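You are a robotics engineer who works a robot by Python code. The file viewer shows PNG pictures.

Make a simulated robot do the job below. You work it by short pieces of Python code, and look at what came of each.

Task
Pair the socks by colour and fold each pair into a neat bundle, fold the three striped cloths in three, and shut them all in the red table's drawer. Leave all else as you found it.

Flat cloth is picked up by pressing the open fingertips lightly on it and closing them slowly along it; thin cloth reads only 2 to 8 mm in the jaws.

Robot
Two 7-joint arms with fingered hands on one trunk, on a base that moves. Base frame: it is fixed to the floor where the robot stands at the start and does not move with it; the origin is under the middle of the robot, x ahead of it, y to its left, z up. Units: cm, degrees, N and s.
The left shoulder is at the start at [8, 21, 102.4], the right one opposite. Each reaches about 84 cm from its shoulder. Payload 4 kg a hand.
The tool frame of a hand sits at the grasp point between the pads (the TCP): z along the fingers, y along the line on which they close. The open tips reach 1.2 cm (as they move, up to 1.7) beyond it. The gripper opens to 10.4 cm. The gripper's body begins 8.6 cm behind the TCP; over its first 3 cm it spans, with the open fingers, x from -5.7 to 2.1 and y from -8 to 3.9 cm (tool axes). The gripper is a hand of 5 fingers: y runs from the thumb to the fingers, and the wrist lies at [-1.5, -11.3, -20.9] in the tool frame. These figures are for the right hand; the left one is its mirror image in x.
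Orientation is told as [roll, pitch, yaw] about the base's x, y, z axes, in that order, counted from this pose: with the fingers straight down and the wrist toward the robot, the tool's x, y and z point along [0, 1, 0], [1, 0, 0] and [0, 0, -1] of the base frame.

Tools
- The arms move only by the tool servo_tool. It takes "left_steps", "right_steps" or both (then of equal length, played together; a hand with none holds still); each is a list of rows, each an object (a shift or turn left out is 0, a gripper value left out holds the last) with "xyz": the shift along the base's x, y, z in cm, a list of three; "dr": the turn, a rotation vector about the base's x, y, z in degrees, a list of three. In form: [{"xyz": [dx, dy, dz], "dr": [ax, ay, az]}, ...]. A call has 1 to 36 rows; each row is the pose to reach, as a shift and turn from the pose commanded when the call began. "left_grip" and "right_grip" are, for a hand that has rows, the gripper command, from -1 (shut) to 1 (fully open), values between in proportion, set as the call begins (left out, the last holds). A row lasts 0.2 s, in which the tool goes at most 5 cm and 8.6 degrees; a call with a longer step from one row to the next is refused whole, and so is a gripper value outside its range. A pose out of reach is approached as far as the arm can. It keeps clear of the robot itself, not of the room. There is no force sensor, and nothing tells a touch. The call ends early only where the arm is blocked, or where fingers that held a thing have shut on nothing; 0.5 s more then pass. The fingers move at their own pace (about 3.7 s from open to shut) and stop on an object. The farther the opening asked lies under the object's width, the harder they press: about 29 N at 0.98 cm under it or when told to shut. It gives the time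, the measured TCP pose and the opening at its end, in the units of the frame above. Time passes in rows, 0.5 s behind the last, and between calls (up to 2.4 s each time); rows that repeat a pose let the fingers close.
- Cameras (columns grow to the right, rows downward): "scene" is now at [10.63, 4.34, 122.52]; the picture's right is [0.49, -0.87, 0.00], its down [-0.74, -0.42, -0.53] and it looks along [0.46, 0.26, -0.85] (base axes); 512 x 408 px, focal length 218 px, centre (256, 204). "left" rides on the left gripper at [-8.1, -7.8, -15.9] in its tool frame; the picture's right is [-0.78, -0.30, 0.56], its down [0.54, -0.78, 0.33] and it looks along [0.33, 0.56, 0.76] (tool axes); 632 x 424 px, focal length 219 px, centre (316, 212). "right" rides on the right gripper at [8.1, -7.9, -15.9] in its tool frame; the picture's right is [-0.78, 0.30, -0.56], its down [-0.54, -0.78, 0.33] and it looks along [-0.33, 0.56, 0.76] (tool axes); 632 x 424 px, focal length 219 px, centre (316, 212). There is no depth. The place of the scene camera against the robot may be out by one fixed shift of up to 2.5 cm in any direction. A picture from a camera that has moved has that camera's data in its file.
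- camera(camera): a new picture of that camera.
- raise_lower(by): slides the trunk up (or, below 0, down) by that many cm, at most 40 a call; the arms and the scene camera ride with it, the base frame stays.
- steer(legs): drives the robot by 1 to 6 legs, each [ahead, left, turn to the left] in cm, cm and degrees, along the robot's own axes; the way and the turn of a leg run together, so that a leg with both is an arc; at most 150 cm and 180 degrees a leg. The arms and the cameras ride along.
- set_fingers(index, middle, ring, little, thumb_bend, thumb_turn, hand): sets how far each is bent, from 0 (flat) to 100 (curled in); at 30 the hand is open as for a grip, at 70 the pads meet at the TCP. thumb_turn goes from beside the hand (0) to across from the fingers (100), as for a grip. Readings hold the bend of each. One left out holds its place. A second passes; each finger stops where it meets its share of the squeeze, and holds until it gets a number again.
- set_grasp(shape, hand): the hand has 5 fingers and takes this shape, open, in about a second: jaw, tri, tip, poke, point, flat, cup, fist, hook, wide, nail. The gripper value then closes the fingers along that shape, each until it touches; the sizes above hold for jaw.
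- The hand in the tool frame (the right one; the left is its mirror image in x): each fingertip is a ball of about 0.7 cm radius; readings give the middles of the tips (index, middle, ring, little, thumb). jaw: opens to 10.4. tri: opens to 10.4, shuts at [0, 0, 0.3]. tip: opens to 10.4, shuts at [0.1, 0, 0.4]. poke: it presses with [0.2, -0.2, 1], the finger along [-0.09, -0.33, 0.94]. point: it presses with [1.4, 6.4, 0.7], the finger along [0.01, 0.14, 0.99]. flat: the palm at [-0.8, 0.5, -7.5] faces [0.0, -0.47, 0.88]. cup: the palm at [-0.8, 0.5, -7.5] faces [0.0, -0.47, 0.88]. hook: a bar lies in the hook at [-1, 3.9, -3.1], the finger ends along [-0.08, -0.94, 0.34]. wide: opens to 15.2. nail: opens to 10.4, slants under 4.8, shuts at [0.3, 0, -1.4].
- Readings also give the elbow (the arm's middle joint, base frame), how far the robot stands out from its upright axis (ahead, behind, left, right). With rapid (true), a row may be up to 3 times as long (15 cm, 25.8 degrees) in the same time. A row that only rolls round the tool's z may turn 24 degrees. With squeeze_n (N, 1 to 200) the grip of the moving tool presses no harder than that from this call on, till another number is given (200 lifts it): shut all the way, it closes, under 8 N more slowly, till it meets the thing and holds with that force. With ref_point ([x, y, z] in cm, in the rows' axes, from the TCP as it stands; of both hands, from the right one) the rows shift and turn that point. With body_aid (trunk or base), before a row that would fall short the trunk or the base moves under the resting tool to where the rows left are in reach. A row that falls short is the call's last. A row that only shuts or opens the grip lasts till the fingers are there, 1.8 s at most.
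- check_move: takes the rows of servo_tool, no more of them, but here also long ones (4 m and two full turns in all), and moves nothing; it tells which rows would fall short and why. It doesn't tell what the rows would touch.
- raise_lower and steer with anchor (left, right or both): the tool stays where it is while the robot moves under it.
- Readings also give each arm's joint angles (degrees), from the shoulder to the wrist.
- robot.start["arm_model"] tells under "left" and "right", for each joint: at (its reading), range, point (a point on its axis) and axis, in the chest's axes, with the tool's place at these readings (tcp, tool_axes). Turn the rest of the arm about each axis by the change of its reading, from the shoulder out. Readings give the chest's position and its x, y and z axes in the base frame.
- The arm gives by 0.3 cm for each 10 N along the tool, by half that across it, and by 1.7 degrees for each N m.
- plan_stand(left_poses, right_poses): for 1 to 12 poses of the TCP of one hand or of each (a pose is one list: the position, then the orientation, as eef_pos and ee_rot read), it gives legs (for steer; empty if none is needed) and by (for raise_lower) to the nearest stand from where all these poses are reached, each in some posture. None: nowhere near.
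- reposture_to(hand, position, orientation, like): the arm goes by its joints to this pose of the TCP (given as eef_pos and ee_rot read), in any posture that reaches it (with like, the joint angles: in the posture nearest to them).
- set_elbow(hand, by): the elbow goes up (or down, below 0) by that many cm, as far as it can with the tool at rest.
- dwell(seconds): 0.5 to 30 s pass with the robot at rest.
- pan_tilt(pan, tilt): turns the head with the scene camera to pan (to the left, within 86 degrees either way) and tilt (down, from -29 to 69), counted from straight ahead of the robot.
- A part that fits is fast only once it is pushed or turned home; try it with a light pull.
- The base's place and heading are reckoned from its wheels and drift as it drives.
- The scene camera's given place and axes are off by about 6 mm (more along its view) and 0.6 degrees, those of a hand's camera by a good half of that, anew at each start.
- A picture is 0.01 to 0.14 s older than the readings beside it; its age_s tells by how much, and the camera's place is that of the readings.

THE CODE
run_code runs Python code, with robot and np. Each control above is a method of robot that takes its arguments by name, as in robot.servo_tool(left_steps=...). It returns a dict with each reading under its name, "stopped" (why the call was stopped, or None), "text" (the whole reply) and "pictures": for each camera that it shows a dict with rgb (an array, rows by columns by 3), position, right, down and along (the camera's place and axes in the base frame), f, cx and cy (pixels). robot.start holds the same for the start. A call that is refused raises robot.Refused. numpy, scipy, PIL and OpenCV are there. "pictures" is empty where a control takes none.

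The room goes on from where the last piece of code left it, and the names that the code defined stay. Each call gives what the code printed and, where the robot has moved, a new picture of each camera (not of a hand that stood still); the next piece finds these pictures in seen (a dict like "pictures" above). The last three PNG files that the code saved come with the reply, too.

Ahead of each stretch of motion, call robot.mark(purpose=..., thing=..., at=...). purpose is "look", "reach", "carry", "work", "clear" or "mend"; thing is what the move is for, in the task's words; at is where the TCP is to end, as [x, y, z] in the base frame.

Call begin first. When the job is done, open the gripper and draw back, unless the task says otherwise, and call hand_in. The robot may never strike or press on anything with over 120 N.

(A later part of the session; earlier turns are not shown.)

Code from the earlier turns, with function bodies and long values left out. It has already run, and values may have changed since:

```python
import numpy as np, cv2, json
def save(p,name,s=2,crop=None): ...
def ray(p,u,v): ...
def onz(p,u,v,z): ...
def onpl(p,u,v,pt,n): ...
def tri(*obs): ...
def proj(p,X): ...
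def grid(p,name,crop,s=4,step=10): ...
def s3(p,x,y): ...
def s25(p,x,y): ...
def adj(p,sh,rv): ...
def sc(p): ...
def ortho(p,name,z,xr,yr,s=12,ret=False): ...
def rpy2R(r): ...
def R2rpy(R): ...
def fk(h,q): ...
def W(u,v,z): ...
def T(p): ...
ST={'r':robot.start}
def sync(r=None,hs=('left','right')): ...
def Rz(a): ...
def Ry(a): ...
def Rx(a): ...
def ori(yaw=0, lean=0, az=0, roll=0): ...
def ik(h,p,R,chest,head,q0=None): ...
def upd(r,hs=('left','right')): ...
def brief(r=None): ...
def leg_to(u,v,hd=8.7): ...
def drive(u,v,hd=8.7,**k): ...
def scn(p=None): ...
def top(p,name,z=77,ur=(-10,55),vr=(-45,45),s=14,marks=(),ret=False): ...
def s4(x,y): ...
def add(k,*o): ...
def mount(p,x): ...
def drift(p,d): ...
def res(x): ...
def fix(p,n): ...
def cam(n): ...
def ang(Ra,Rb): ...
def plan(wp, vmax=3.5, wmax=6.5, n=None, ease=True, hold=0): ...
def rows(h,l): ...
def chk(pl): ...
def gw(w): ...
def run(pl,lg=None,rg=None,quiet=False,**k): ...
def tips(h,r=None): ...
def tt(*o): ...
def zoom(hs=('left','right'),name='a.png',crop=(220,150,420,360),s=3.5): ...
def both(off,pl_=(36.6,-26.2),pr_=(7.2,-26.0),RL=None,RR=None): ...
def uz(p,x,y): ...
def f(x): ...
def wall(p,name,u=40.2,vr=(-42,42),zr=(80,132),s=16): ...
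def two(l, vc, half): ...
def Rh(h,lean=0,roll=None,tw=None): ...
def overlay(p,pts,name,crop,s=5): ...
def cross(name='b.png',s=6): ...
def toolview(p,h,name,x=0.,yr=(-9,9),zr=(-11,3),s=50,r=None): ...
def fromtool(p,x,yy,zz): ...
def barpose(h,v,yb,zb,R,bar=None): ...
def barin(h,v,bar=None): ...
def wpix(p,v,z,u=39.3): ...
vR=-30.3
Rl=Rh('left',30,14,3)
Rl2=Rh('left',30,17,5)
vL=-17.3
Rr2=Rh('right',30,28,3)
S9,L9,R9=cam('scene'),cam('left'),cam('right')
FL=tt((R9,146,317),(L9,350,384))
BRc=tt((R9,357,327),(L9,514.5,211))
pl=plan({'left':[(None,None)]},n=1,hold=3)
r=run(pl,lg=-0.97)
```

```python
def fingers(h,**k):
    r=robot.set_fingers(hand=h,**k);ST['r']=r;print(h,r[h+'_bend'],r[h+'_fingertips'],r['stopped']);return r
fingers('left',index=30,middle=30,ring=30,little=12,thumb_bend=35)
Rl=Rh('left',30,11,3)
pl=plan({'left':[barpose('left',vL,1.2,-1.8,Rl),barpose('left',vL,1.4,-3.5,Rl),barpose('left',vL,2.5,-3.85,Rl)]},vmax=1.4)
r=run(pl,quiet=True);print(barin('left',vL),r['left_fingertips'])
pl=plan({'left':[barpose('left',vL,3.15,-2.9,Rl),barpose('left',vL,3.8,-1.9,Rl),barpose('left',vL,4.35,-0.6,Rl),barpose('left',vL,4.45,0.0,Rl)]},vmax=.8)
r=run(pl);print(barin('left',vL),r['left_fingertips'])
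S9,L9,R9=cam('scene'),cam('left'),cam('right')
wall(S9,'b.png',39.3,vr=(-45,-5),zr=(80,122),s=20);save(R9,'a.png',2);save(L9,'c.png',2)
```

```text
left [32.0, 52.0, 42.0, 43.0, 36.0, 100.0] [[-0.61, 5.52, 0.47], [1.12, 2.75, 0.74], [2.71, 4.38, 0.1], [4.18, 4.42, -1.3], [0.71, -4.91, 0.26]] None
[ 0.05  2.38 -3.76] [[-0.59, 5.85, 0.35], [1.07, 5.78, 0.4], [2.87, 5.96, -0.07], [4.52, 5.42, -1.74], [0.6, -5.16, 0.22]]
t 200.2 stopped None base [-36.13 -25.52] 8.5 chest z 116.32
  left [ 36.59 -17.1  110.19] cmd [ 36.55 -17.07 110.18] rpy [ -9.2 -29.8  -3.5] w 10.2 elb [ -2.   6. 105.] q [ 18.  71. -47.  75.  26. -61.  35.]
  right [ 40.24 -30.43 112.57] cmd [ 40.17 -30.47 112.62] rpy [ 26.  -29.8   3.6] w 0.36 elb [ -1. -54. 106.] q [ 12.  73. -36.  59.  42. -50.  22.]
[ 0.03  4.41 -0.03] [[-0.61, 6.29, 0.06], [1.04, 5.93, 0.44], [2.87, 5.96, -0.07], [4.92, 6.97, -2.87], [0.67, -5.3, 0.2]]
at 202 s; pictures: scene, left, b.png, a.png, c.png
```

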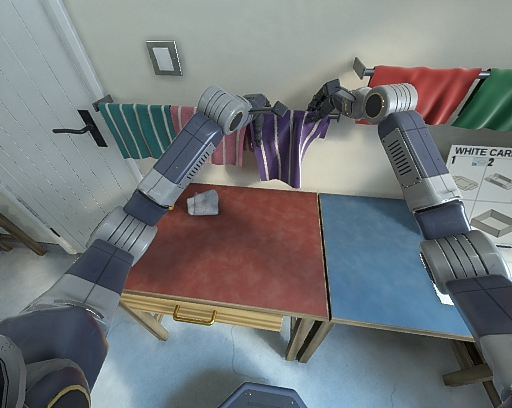

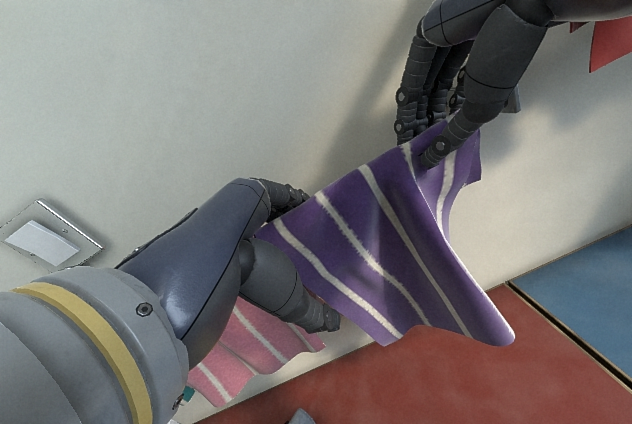

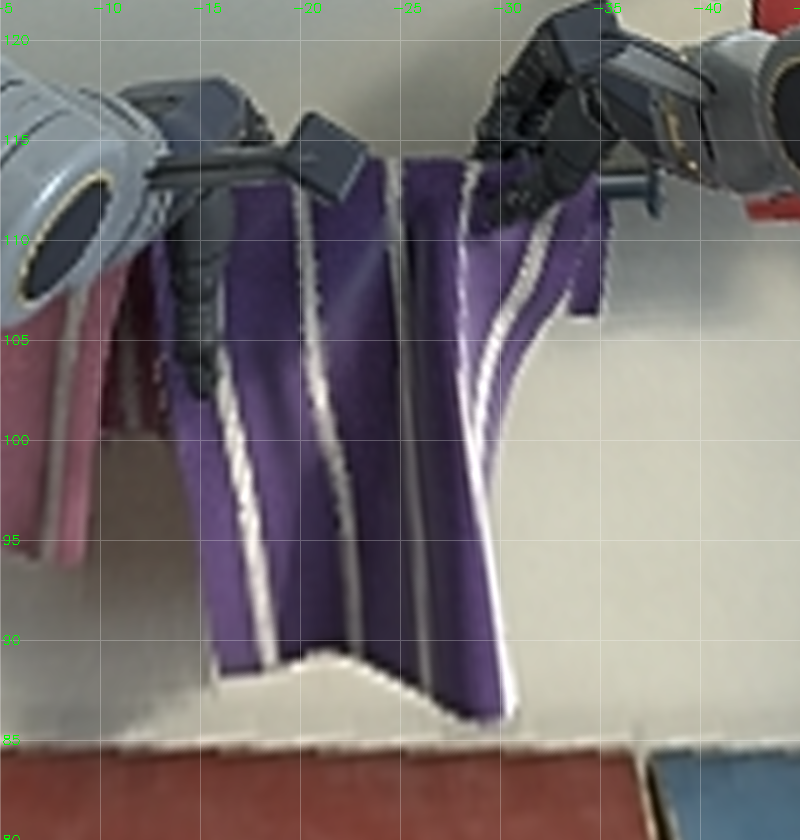

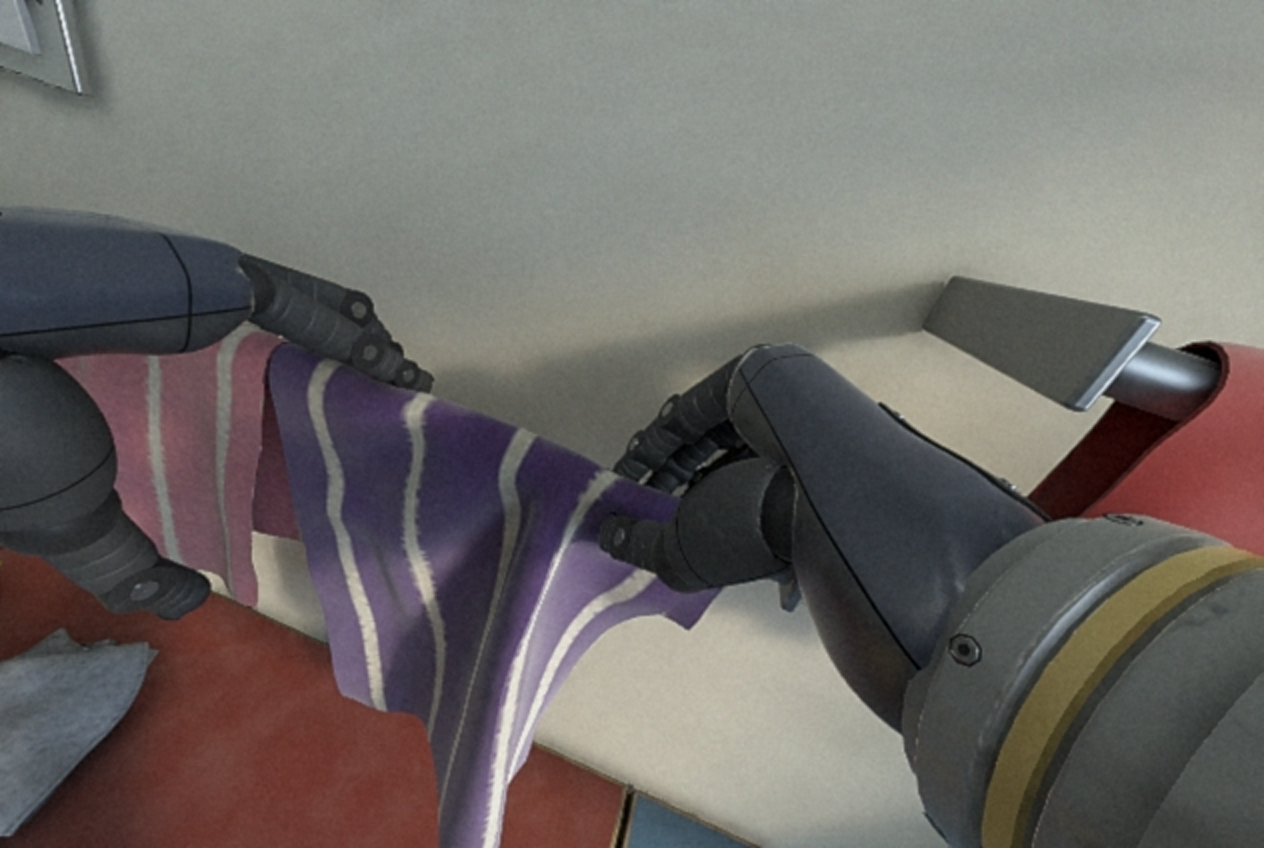

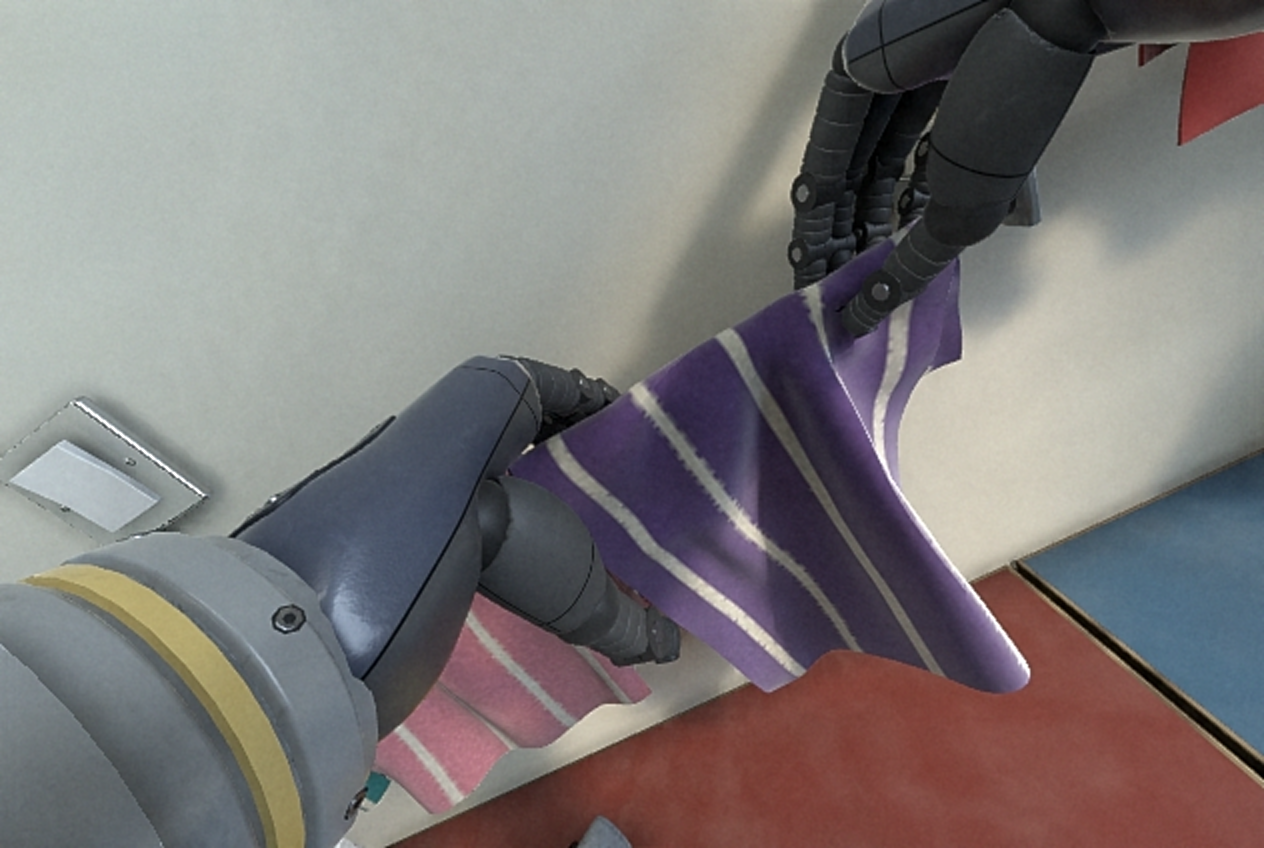

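```python
print(tt((R9,170,347),(L9,384,346)))
fingers('left',index=72,middle=72,ring=72)
pl=plan({'left':[barpose('left',vL,2.3,0.15,Rl)]},n=8,ease=False)
r=run(pl,quiet=True);print(barin('left',vL),r['left_fingertips'])
pl=plan({'left':[barpose('left',vL,0.1,0.3,Rh('left',30,12,4))]},n=8,ease=False)
r=run(pl);print(barin('left',vL),r['left_fingertips'])
```

```text
(array([ 39.25, -16.07,  89.37]), [0.08, 0.08])
left [30.0, 33.0, 34.0, 12.0, 35.0, 100.0] [[-1.01, 5.9, 0.24], [1.3, 5.5, 0.48], [3.23, 5.52, 0.03], [4.92, 6.97, -2.87], [0.75, -5.36, 0.2]] None
[-0.08  2.2  -0.08] [[-0.84, 3.75, 0.69], [1.21, 3.28, 0.66], [3.11, 3.28, 0.29], [4.92, 6.97, -2.87], [0.75, -5.25, 0.36]]
t 208.7 stopped None base [-36.12 -25.51] 8.5 chest z 116.32
  left [ 40.3  -17.26 112.63] cmd [ 40.17 -17.23 112.61] rpy [ -9.5 -29.7  -4.5] w 5.61 elb [ -0.   4. 108.] q [ 14.  78. -44.  62.  31. -57.  29.]
  right [ 40.24 -30.43 112.58] cmd [ 40.17 -30.47 112.62] rpy [ 26.  -29.7   3.6] w 0.36 elb [ -1. -54. 106.] q [ 12.  73. -36.  59.  42. -50.  22.]
[ 0.01 -0.03  0.25] [[-0.72, 1.69, 0.44], [1.06, 1.47, 0.38], [2.88, 1.36, -0.01], [4.92, 6.97, -2.87], [0.75, -5.25, 0.36]]
at 209 s; pictures: scene, left
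```

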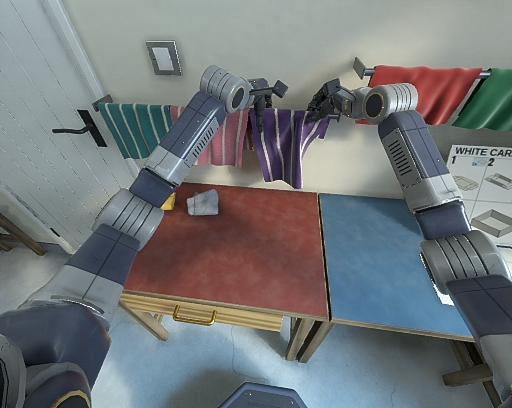

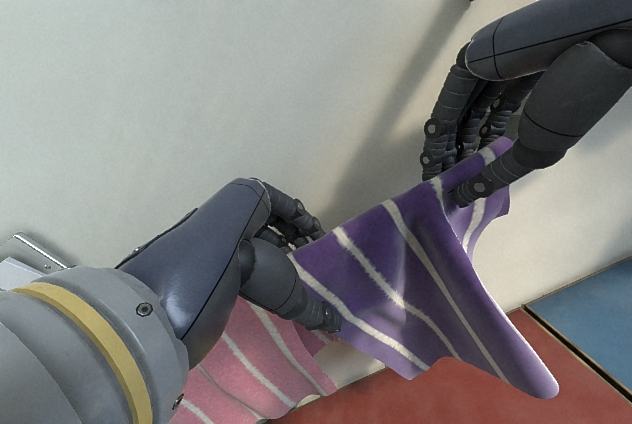

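```python
fingers('left',thumb_bend=76)
fingers('right',thumb_bend=52)
print(ST['r']['left_fingertips'])
S9,L9,R9=cam('scene'),cam('left'),cam('right')
wall(S9,'b.png',39.3,vr=(-45,-5),zr=(80,122),s=20);save(R9,'a.png',2);save(L9,'c.png',2)
```

```text
left [63.0, 65.0, 67.0, 12.0, 67.0, 100.0] [[-0.6, 1.37, 0.47], [1.09, 1.26, 0.41], [2.82, 1.15, 0.0], [4.92, 6.97, -2.87], [0.23, -1.67, 0.41]] None
right [60.0, 64.0, 67.0, 69.0, 54.0, 100.0] [[0.64, 1.6, 0.51], [-1.23, 1.37, 0.61], [-2.84, 1.08, 0.09], [-4.31, 1.12, -1.22], [-0.27, -3.24, 0.44]] None
[[-0.62, 1.49, 0.62], [1.05, 1.42, 0.42], [2.82, 1.15, 0.0], [4.92, 6.97, -2.87], [0.18, -1.32, 0.43]]
at 214 s; pictures: scene, right, left, b.png, a.png, c.png
```

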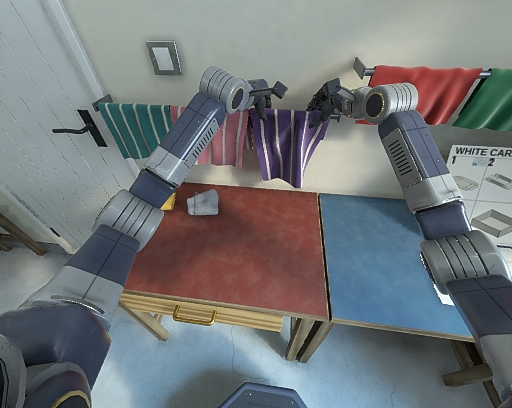

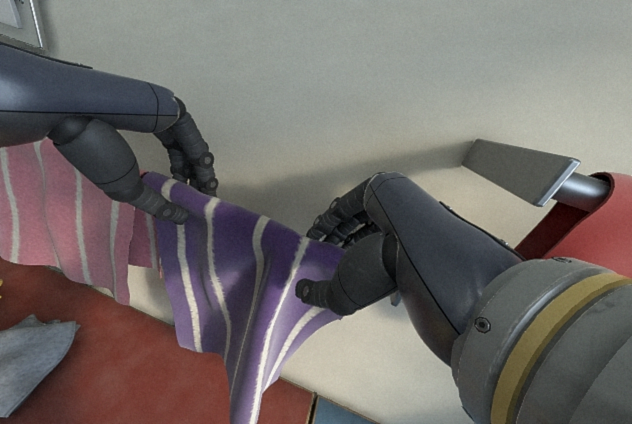

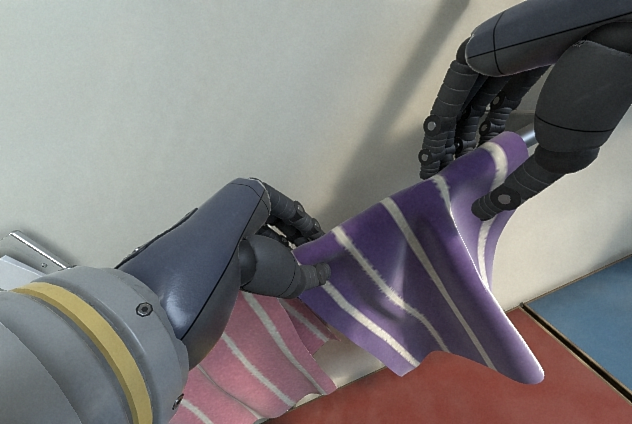

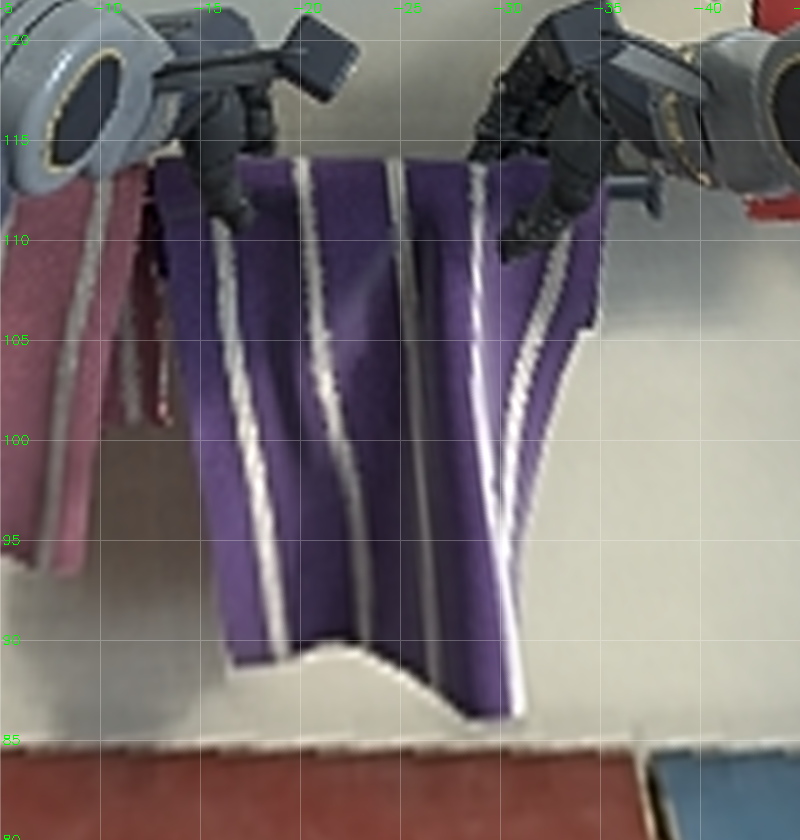

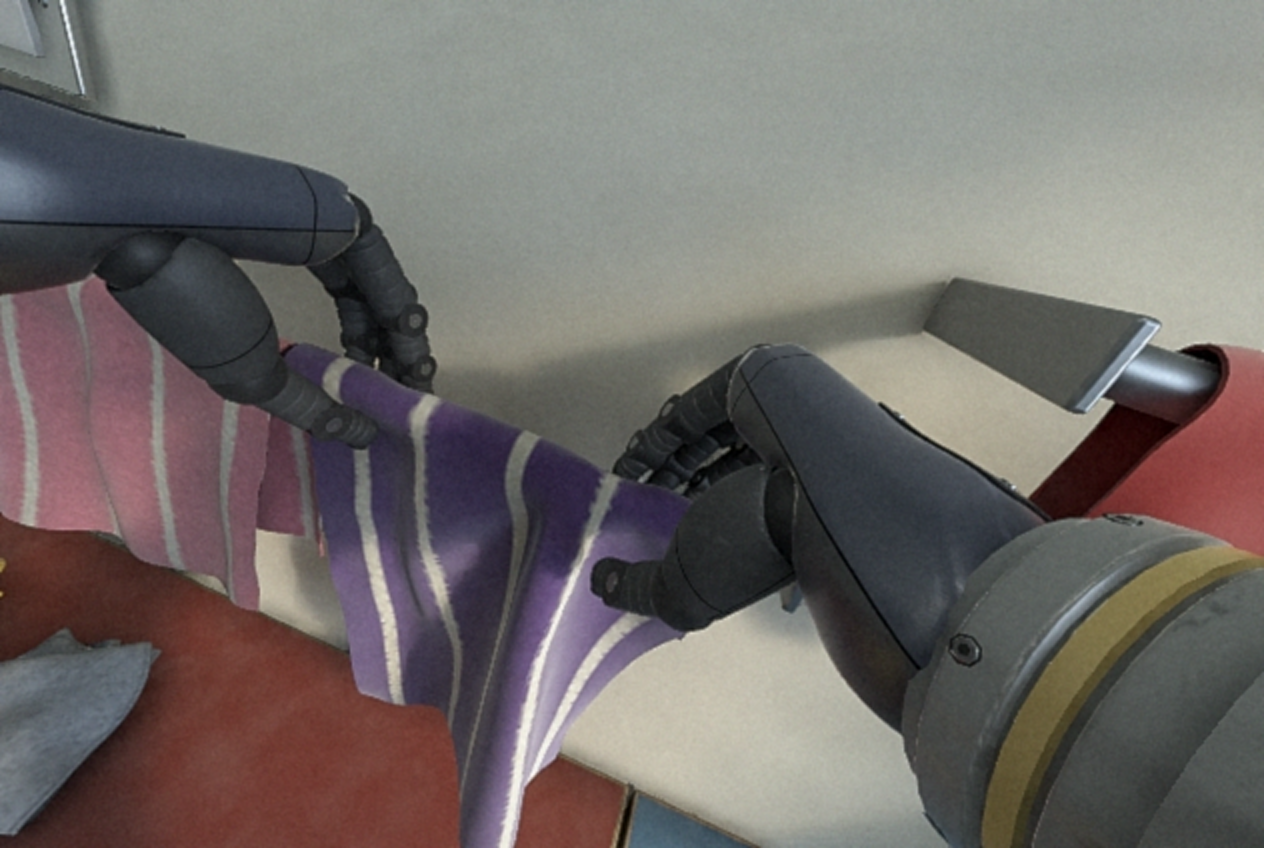

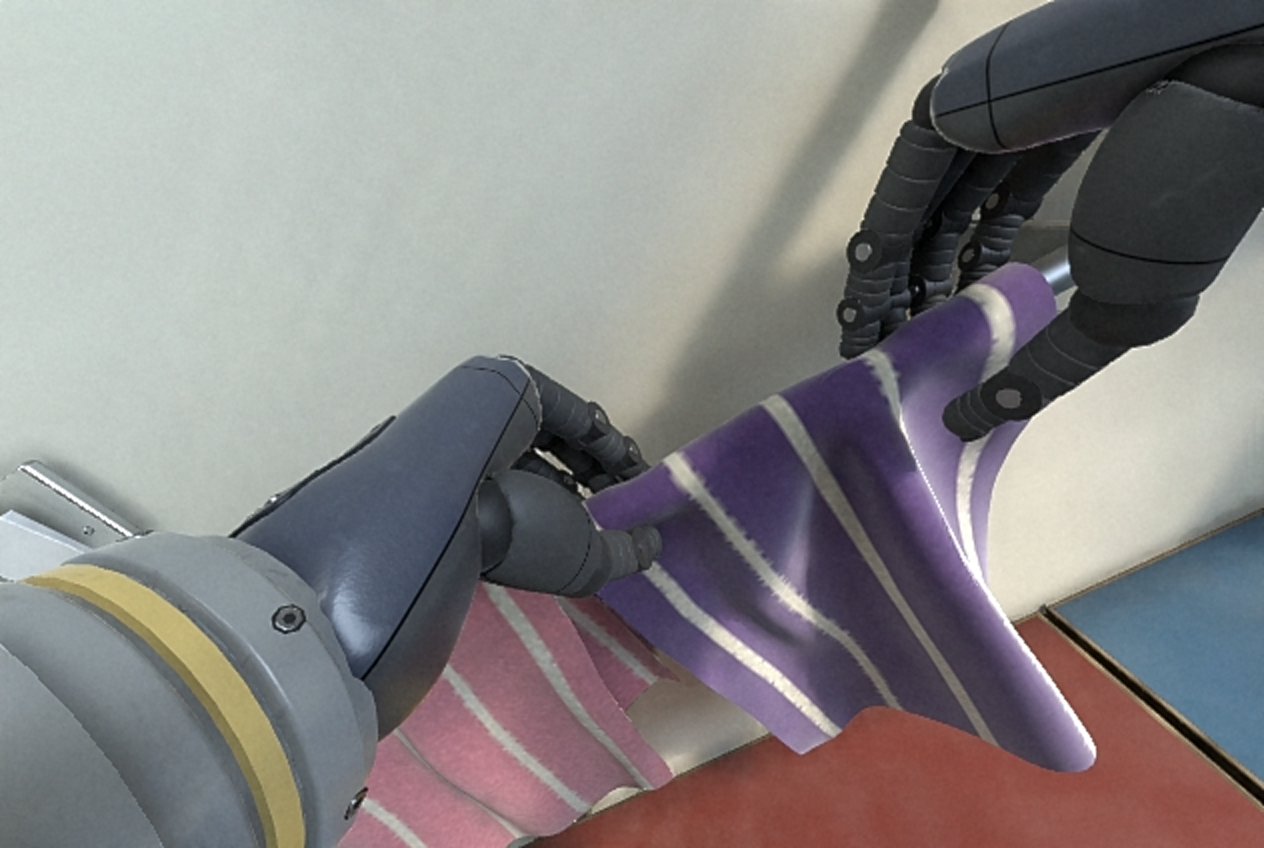

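```python
fingers('right',index=77,middle=77,ring=68,thumb_bend=77)
fingers('left',index=77,middle=77,ring=68,thumb_bend=77)
robot.mark(purpose="carry",thing="purple striped cloth",at=list(W(-2,-17,80)))
Rl=Rh('left',30,12,4)
pl=plan({'left':[barpose('left',vL,0.0,2.9,Rl)],'right':[barpose('right',vR,0.0,2.9,Rr2)]},n=9,ease=False,hold=1)
r=run(pl);print(r['left_fingertips'],r['right_fingertips'])
zoom();cross()
```

```text
right [60.0, 65.0, 67.0, 69.0, 65.0, 100.0] [[0.75, 1.61, 0.64], [-1.02, 1.32, 0.52], [-2.84, 1.08, 0.09], [-4.31, 1.12, -1.22], [0.04, -1.52, 0.24]] None
left [60.0, 64.0, 65.0, 12.0, 70.0, 100.0] [[-0.76, 1.53, 0.58], [1.05, 1.42, 0.42], [2.78, 1.29, 0.05], [4.92, 6.97, -2.87], [0.23, -1.26, 0.44]] None
t 219.7 stopped None base [-36.13 -25.52] 8.5 chest z 116.32
  left [ 38.98 -16.74 114.94] cmd [ 39.02 -16.7  114.88] rpy [ -9.8 -29.9  -4.5] w 0.26 elb [ -0.   4. 109.] q [ 15.  79. -43.  65.  33. -60.  28.]
  right [ 39.05 -31.51 114.7 ] cmd [ 39.18 -31.66 114.65] rpy [ 26.1 -29.8   3.7] w 0.17 elb [ -1. -54. 107.] q [ 13.  74. -35.  62.  43. -54.  22.]
[[-0.67, 1.19, 0.63], [1.13, 0.92, 0.26], [2.68, 1.01, 0.02], [4.92, 6.97, -2.87], [0.06, -0.42, 0.22]] [[0.71, 1.4, 0.6], [-0.92, 1.11, 0.56], [-2.79, 1.11, 0.03], [-4.31, 1.12, -1.22], [0.4, -0.18, 0.03]]
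at 222 s; pictures: scene, right, left, a.png, b.png
```

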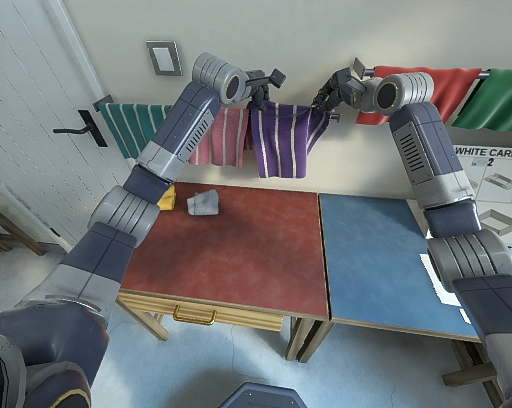

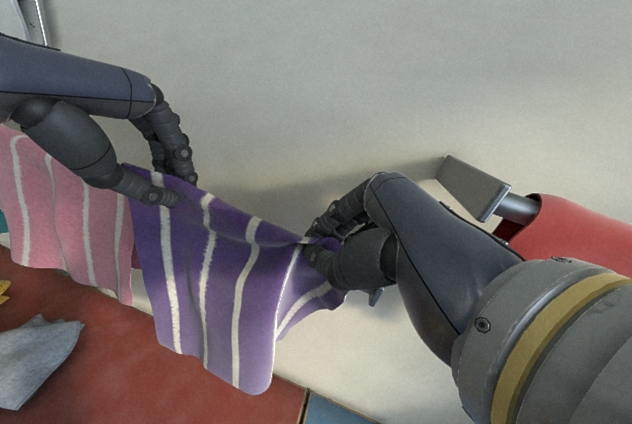

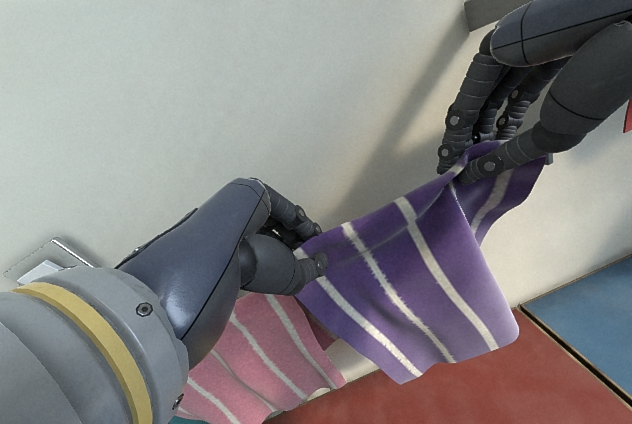

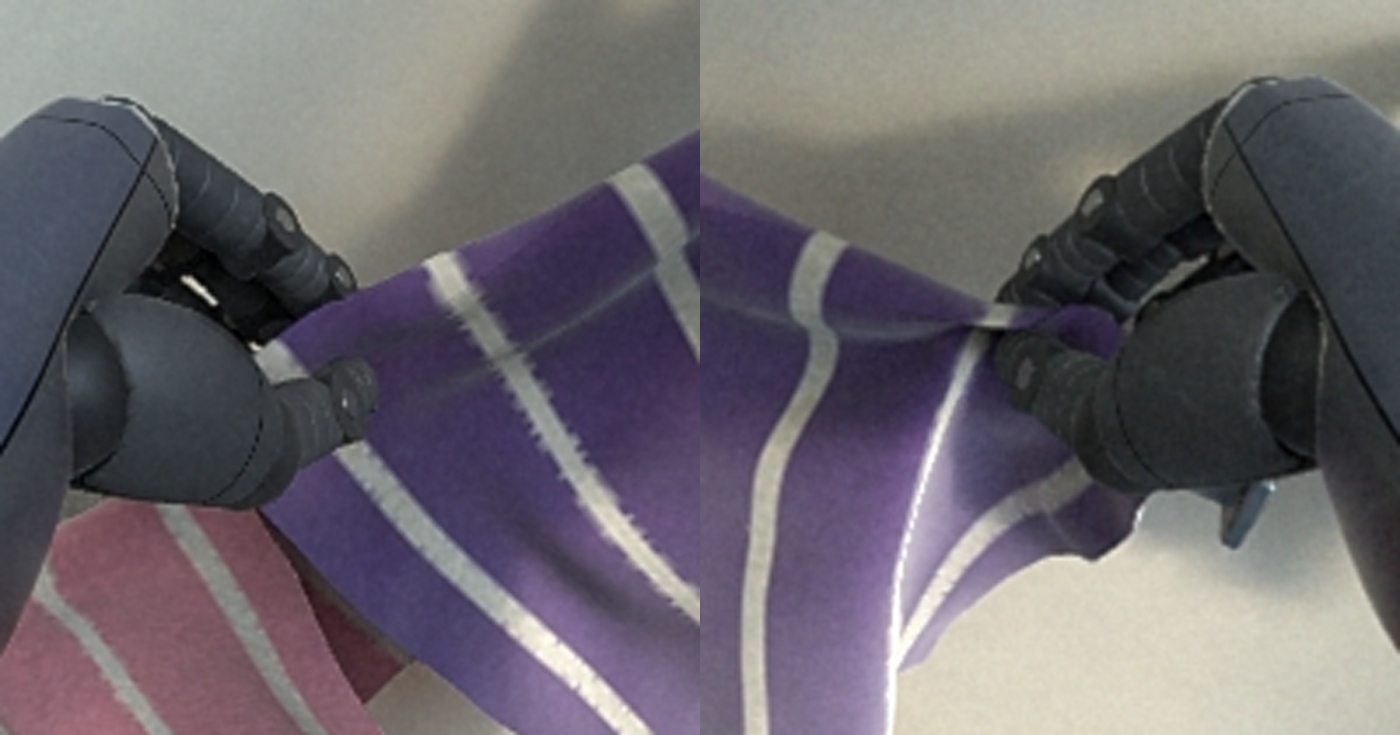

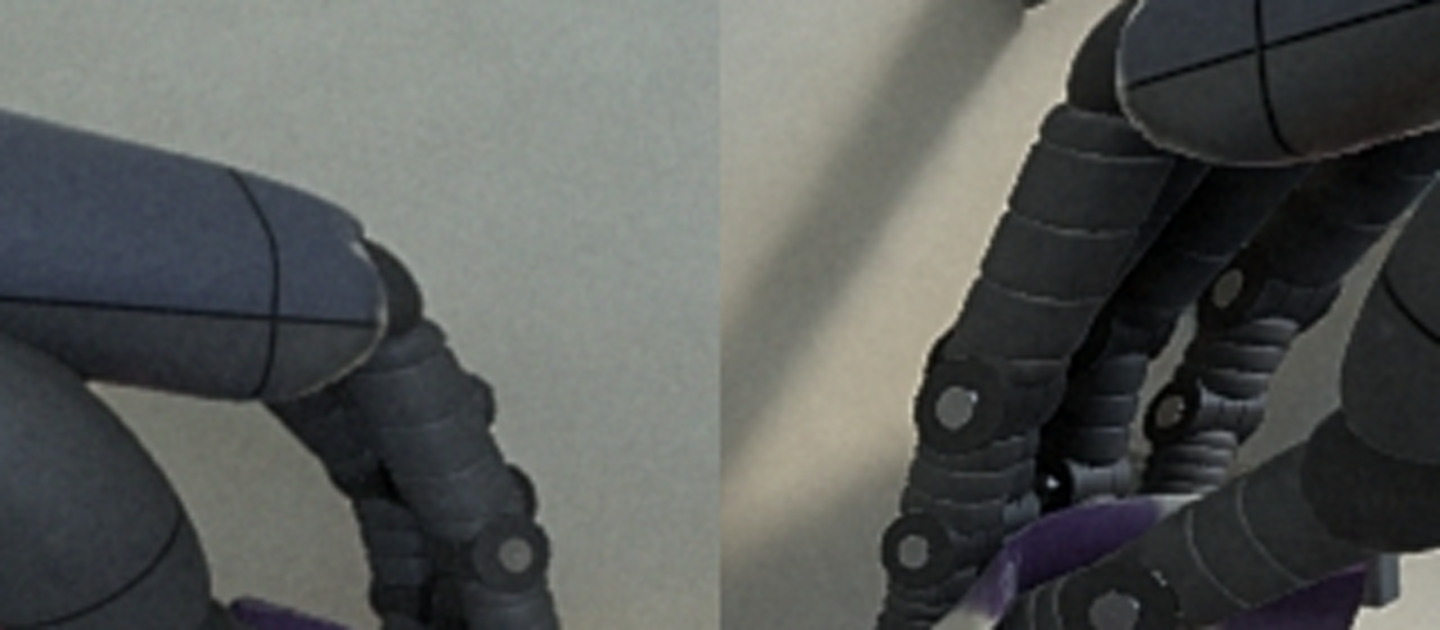

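```python
vc=-24.6
wp={'left':[((35,-17.1,117),Rh('left',30,12,6)),((29,-17.4,114),None),((24,-17.5,107),None)],
    'right':[((35,-31.5,117),Rh('right',30,19,5)),((29,-31.7,114),Rh('right',30,12,6)),((24,-31.8,107),None)]}
pl=plan(wp,vmax=2.2);chk(pl)
r=run(pl);print(r['left_fingertips'],r['right_fingertips'])
S9,L9,R9=cam('scene'),cam('left'),cam('right')
wall(S9,'b.png',24.5,vr=(-45,-5),zr=(75,117),s=20);save(R9,'a.png',2);save(L9,'c.png',2)
```

```text
every row is in reach
left fingertips at the last pose, as now bent (base frame): [[72.9, 10.9, 107.2], [72.4, 12.7, 107.1], [72.6, 14.3, 107.2], [76.4, 17.0, 112.4], [71.3, 11.5, 106.7]]
right fingertips at the last pose, as now bent (base frame): [[74.9, -1.4, 107.3], [75.2, -3.1, 107.0], [75.5, -4.9, 107.2], [75.5, -6.6, 108.1], [73.5, -2.3, 107.0]]
t 225.2 stopped None base [-36.12 -25.51] 8.5 chest z 116.46
  left [ 23.97 -17.48 107.04] cmd [ 24.  -17.5 107. ] rpy [ -8.8 -30.   -6.6] w 0.23 elb [-7.  9. 99.] q [ 29.  57. -52. 106.  21. -73.  39.]
  right [ 24.03 -31.75 106.99] cmd [ 24.  -31.8 107. ] rpy [  8.3 -29.9   7.1] w 0.17 elb [ -6. -58.  99.] q [ 24.  57. -51. 105.  18. -74.  40.]
[[-0.62, 1.09, 0.64], [1.06, 0.78, 0.29], [2.68, 1.01, 0.02], [4.92, 6.97, -2.87], [0.06, -0.42, 0.22]] [[0.71, 1.4, 0.6], [-0.92, 1.11, 0.56], [-2.78, 1.04, -0.07], [-4.31, 1.12, -1.22], [0.4, -0.18, 0.03]]
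at 226 s; pictures: scene, right, left, b.png, a.png, c.png
```

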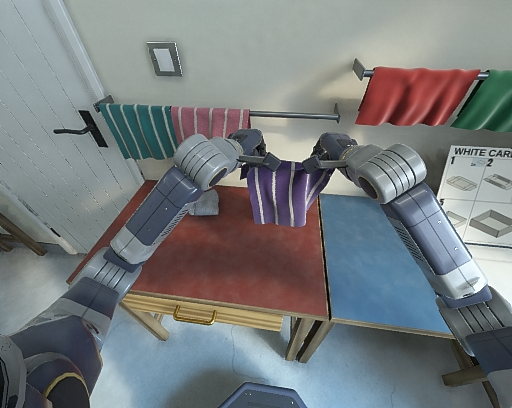

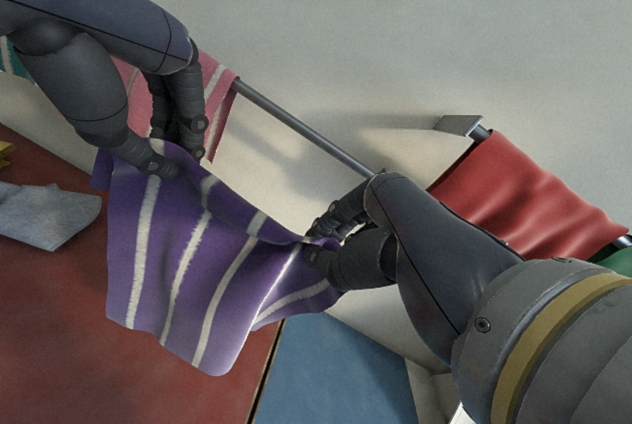

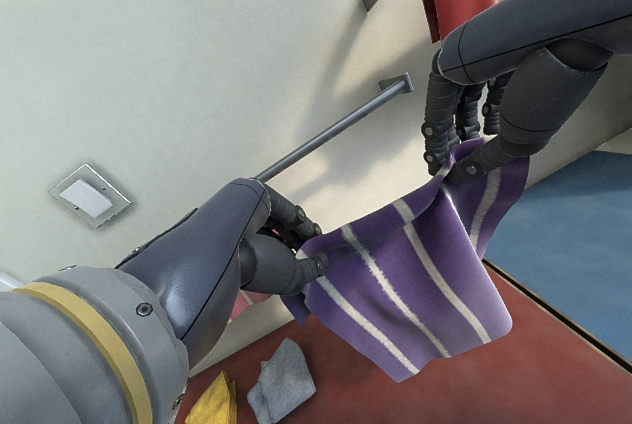

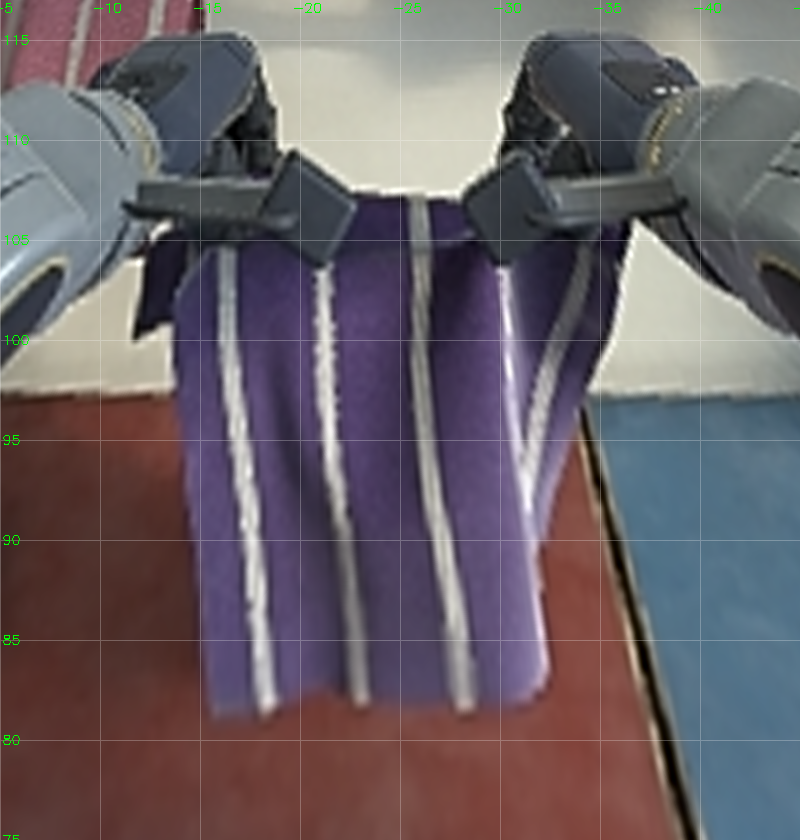

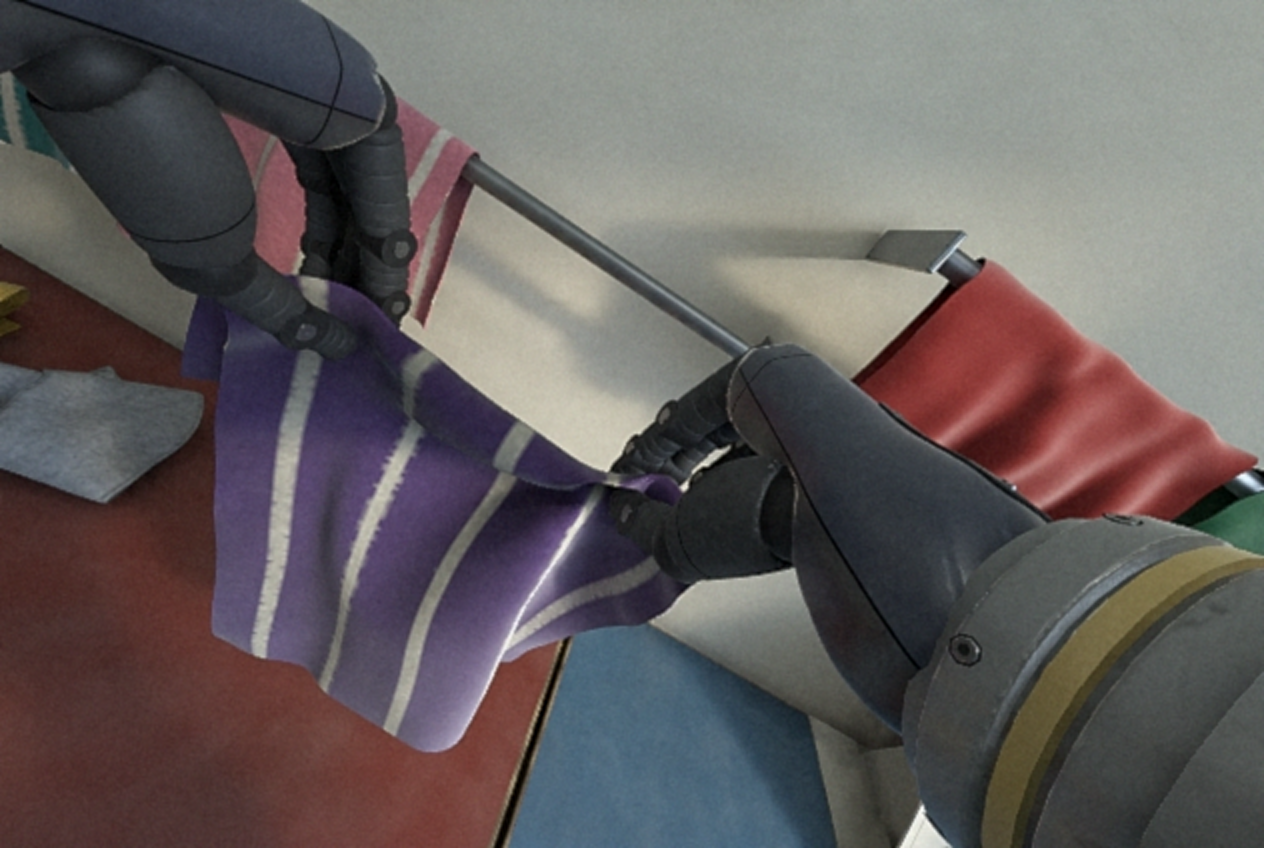

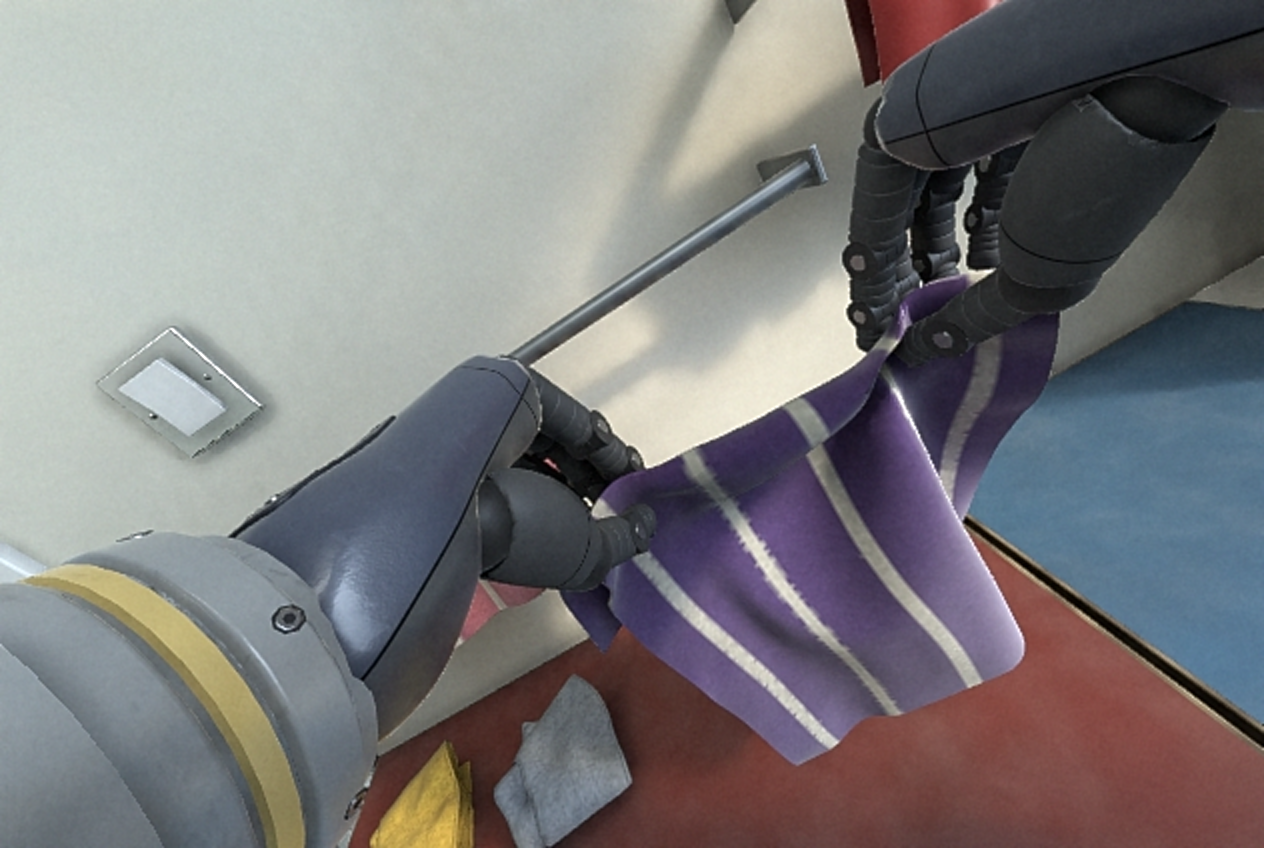

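```python
def lay(l,vc,half,roll=12,tw=6):
    return two([(u,z,le,roll,tw) for u,z,le in l],vc,half)
wp=lay([(24,102,30),(18,96.5,32),(10,90.3,35),(3,84.5,37),(-2.3,80.2,38)],-24.6,7.2)
pl=plan(wp,vmax=2.4);chk(pl)
r=run(pl)
S9,L9,R9=cam('scene'),cam('left'),cam('right')
top(S9,'b.png',78.2,ur=(-10,30),vr=(-45,-5),s=22);save(R9,'a.png',2);save(L9,'c.png',2)
```

```text
every row is in reach
left fingertips at the last pose, as now bent (base frame): [[46.8, 7.0, 80.5], [46.4, 8.8, 80.5], [46.5, 10.4, 80.6], [49.6, 13.0, 86.3], [45.4, 7.7, 79.8]]
right fingertips at the last pose, as now bent (base frame): [[48.8, -5.4, 80.7], [49.2, -7.1, 80.4], [49.4, -8.9, 80.6], [49.4, -10.6, 81.4], [47.5, -6.3, 80.2]]
t 231.5 stopped None base [-36.12 -25.51] 8.5 chest z 116.34
  left [ -2.32 -17.34  80.27] cmd [ -2.3 -17.4  80.2] rpy [ -7.3 -37.8  -7.7] w 0.23 elb [-51.  -2.  97.] q [ -4. -47. -13. 117.  27.   4. -30.]
  right [ -2.28 -31.69  80.27] cmd [ -2.3 -31.8  80.2] rpy [  7.1 -37.6   7.8] w 0.17 elb [-51. -46.  97.] q [  4. -47. -20. 116.   9.   4. -18.]
at 232 s; pictures: scene, right, left, b.png, a.png, c.png
```

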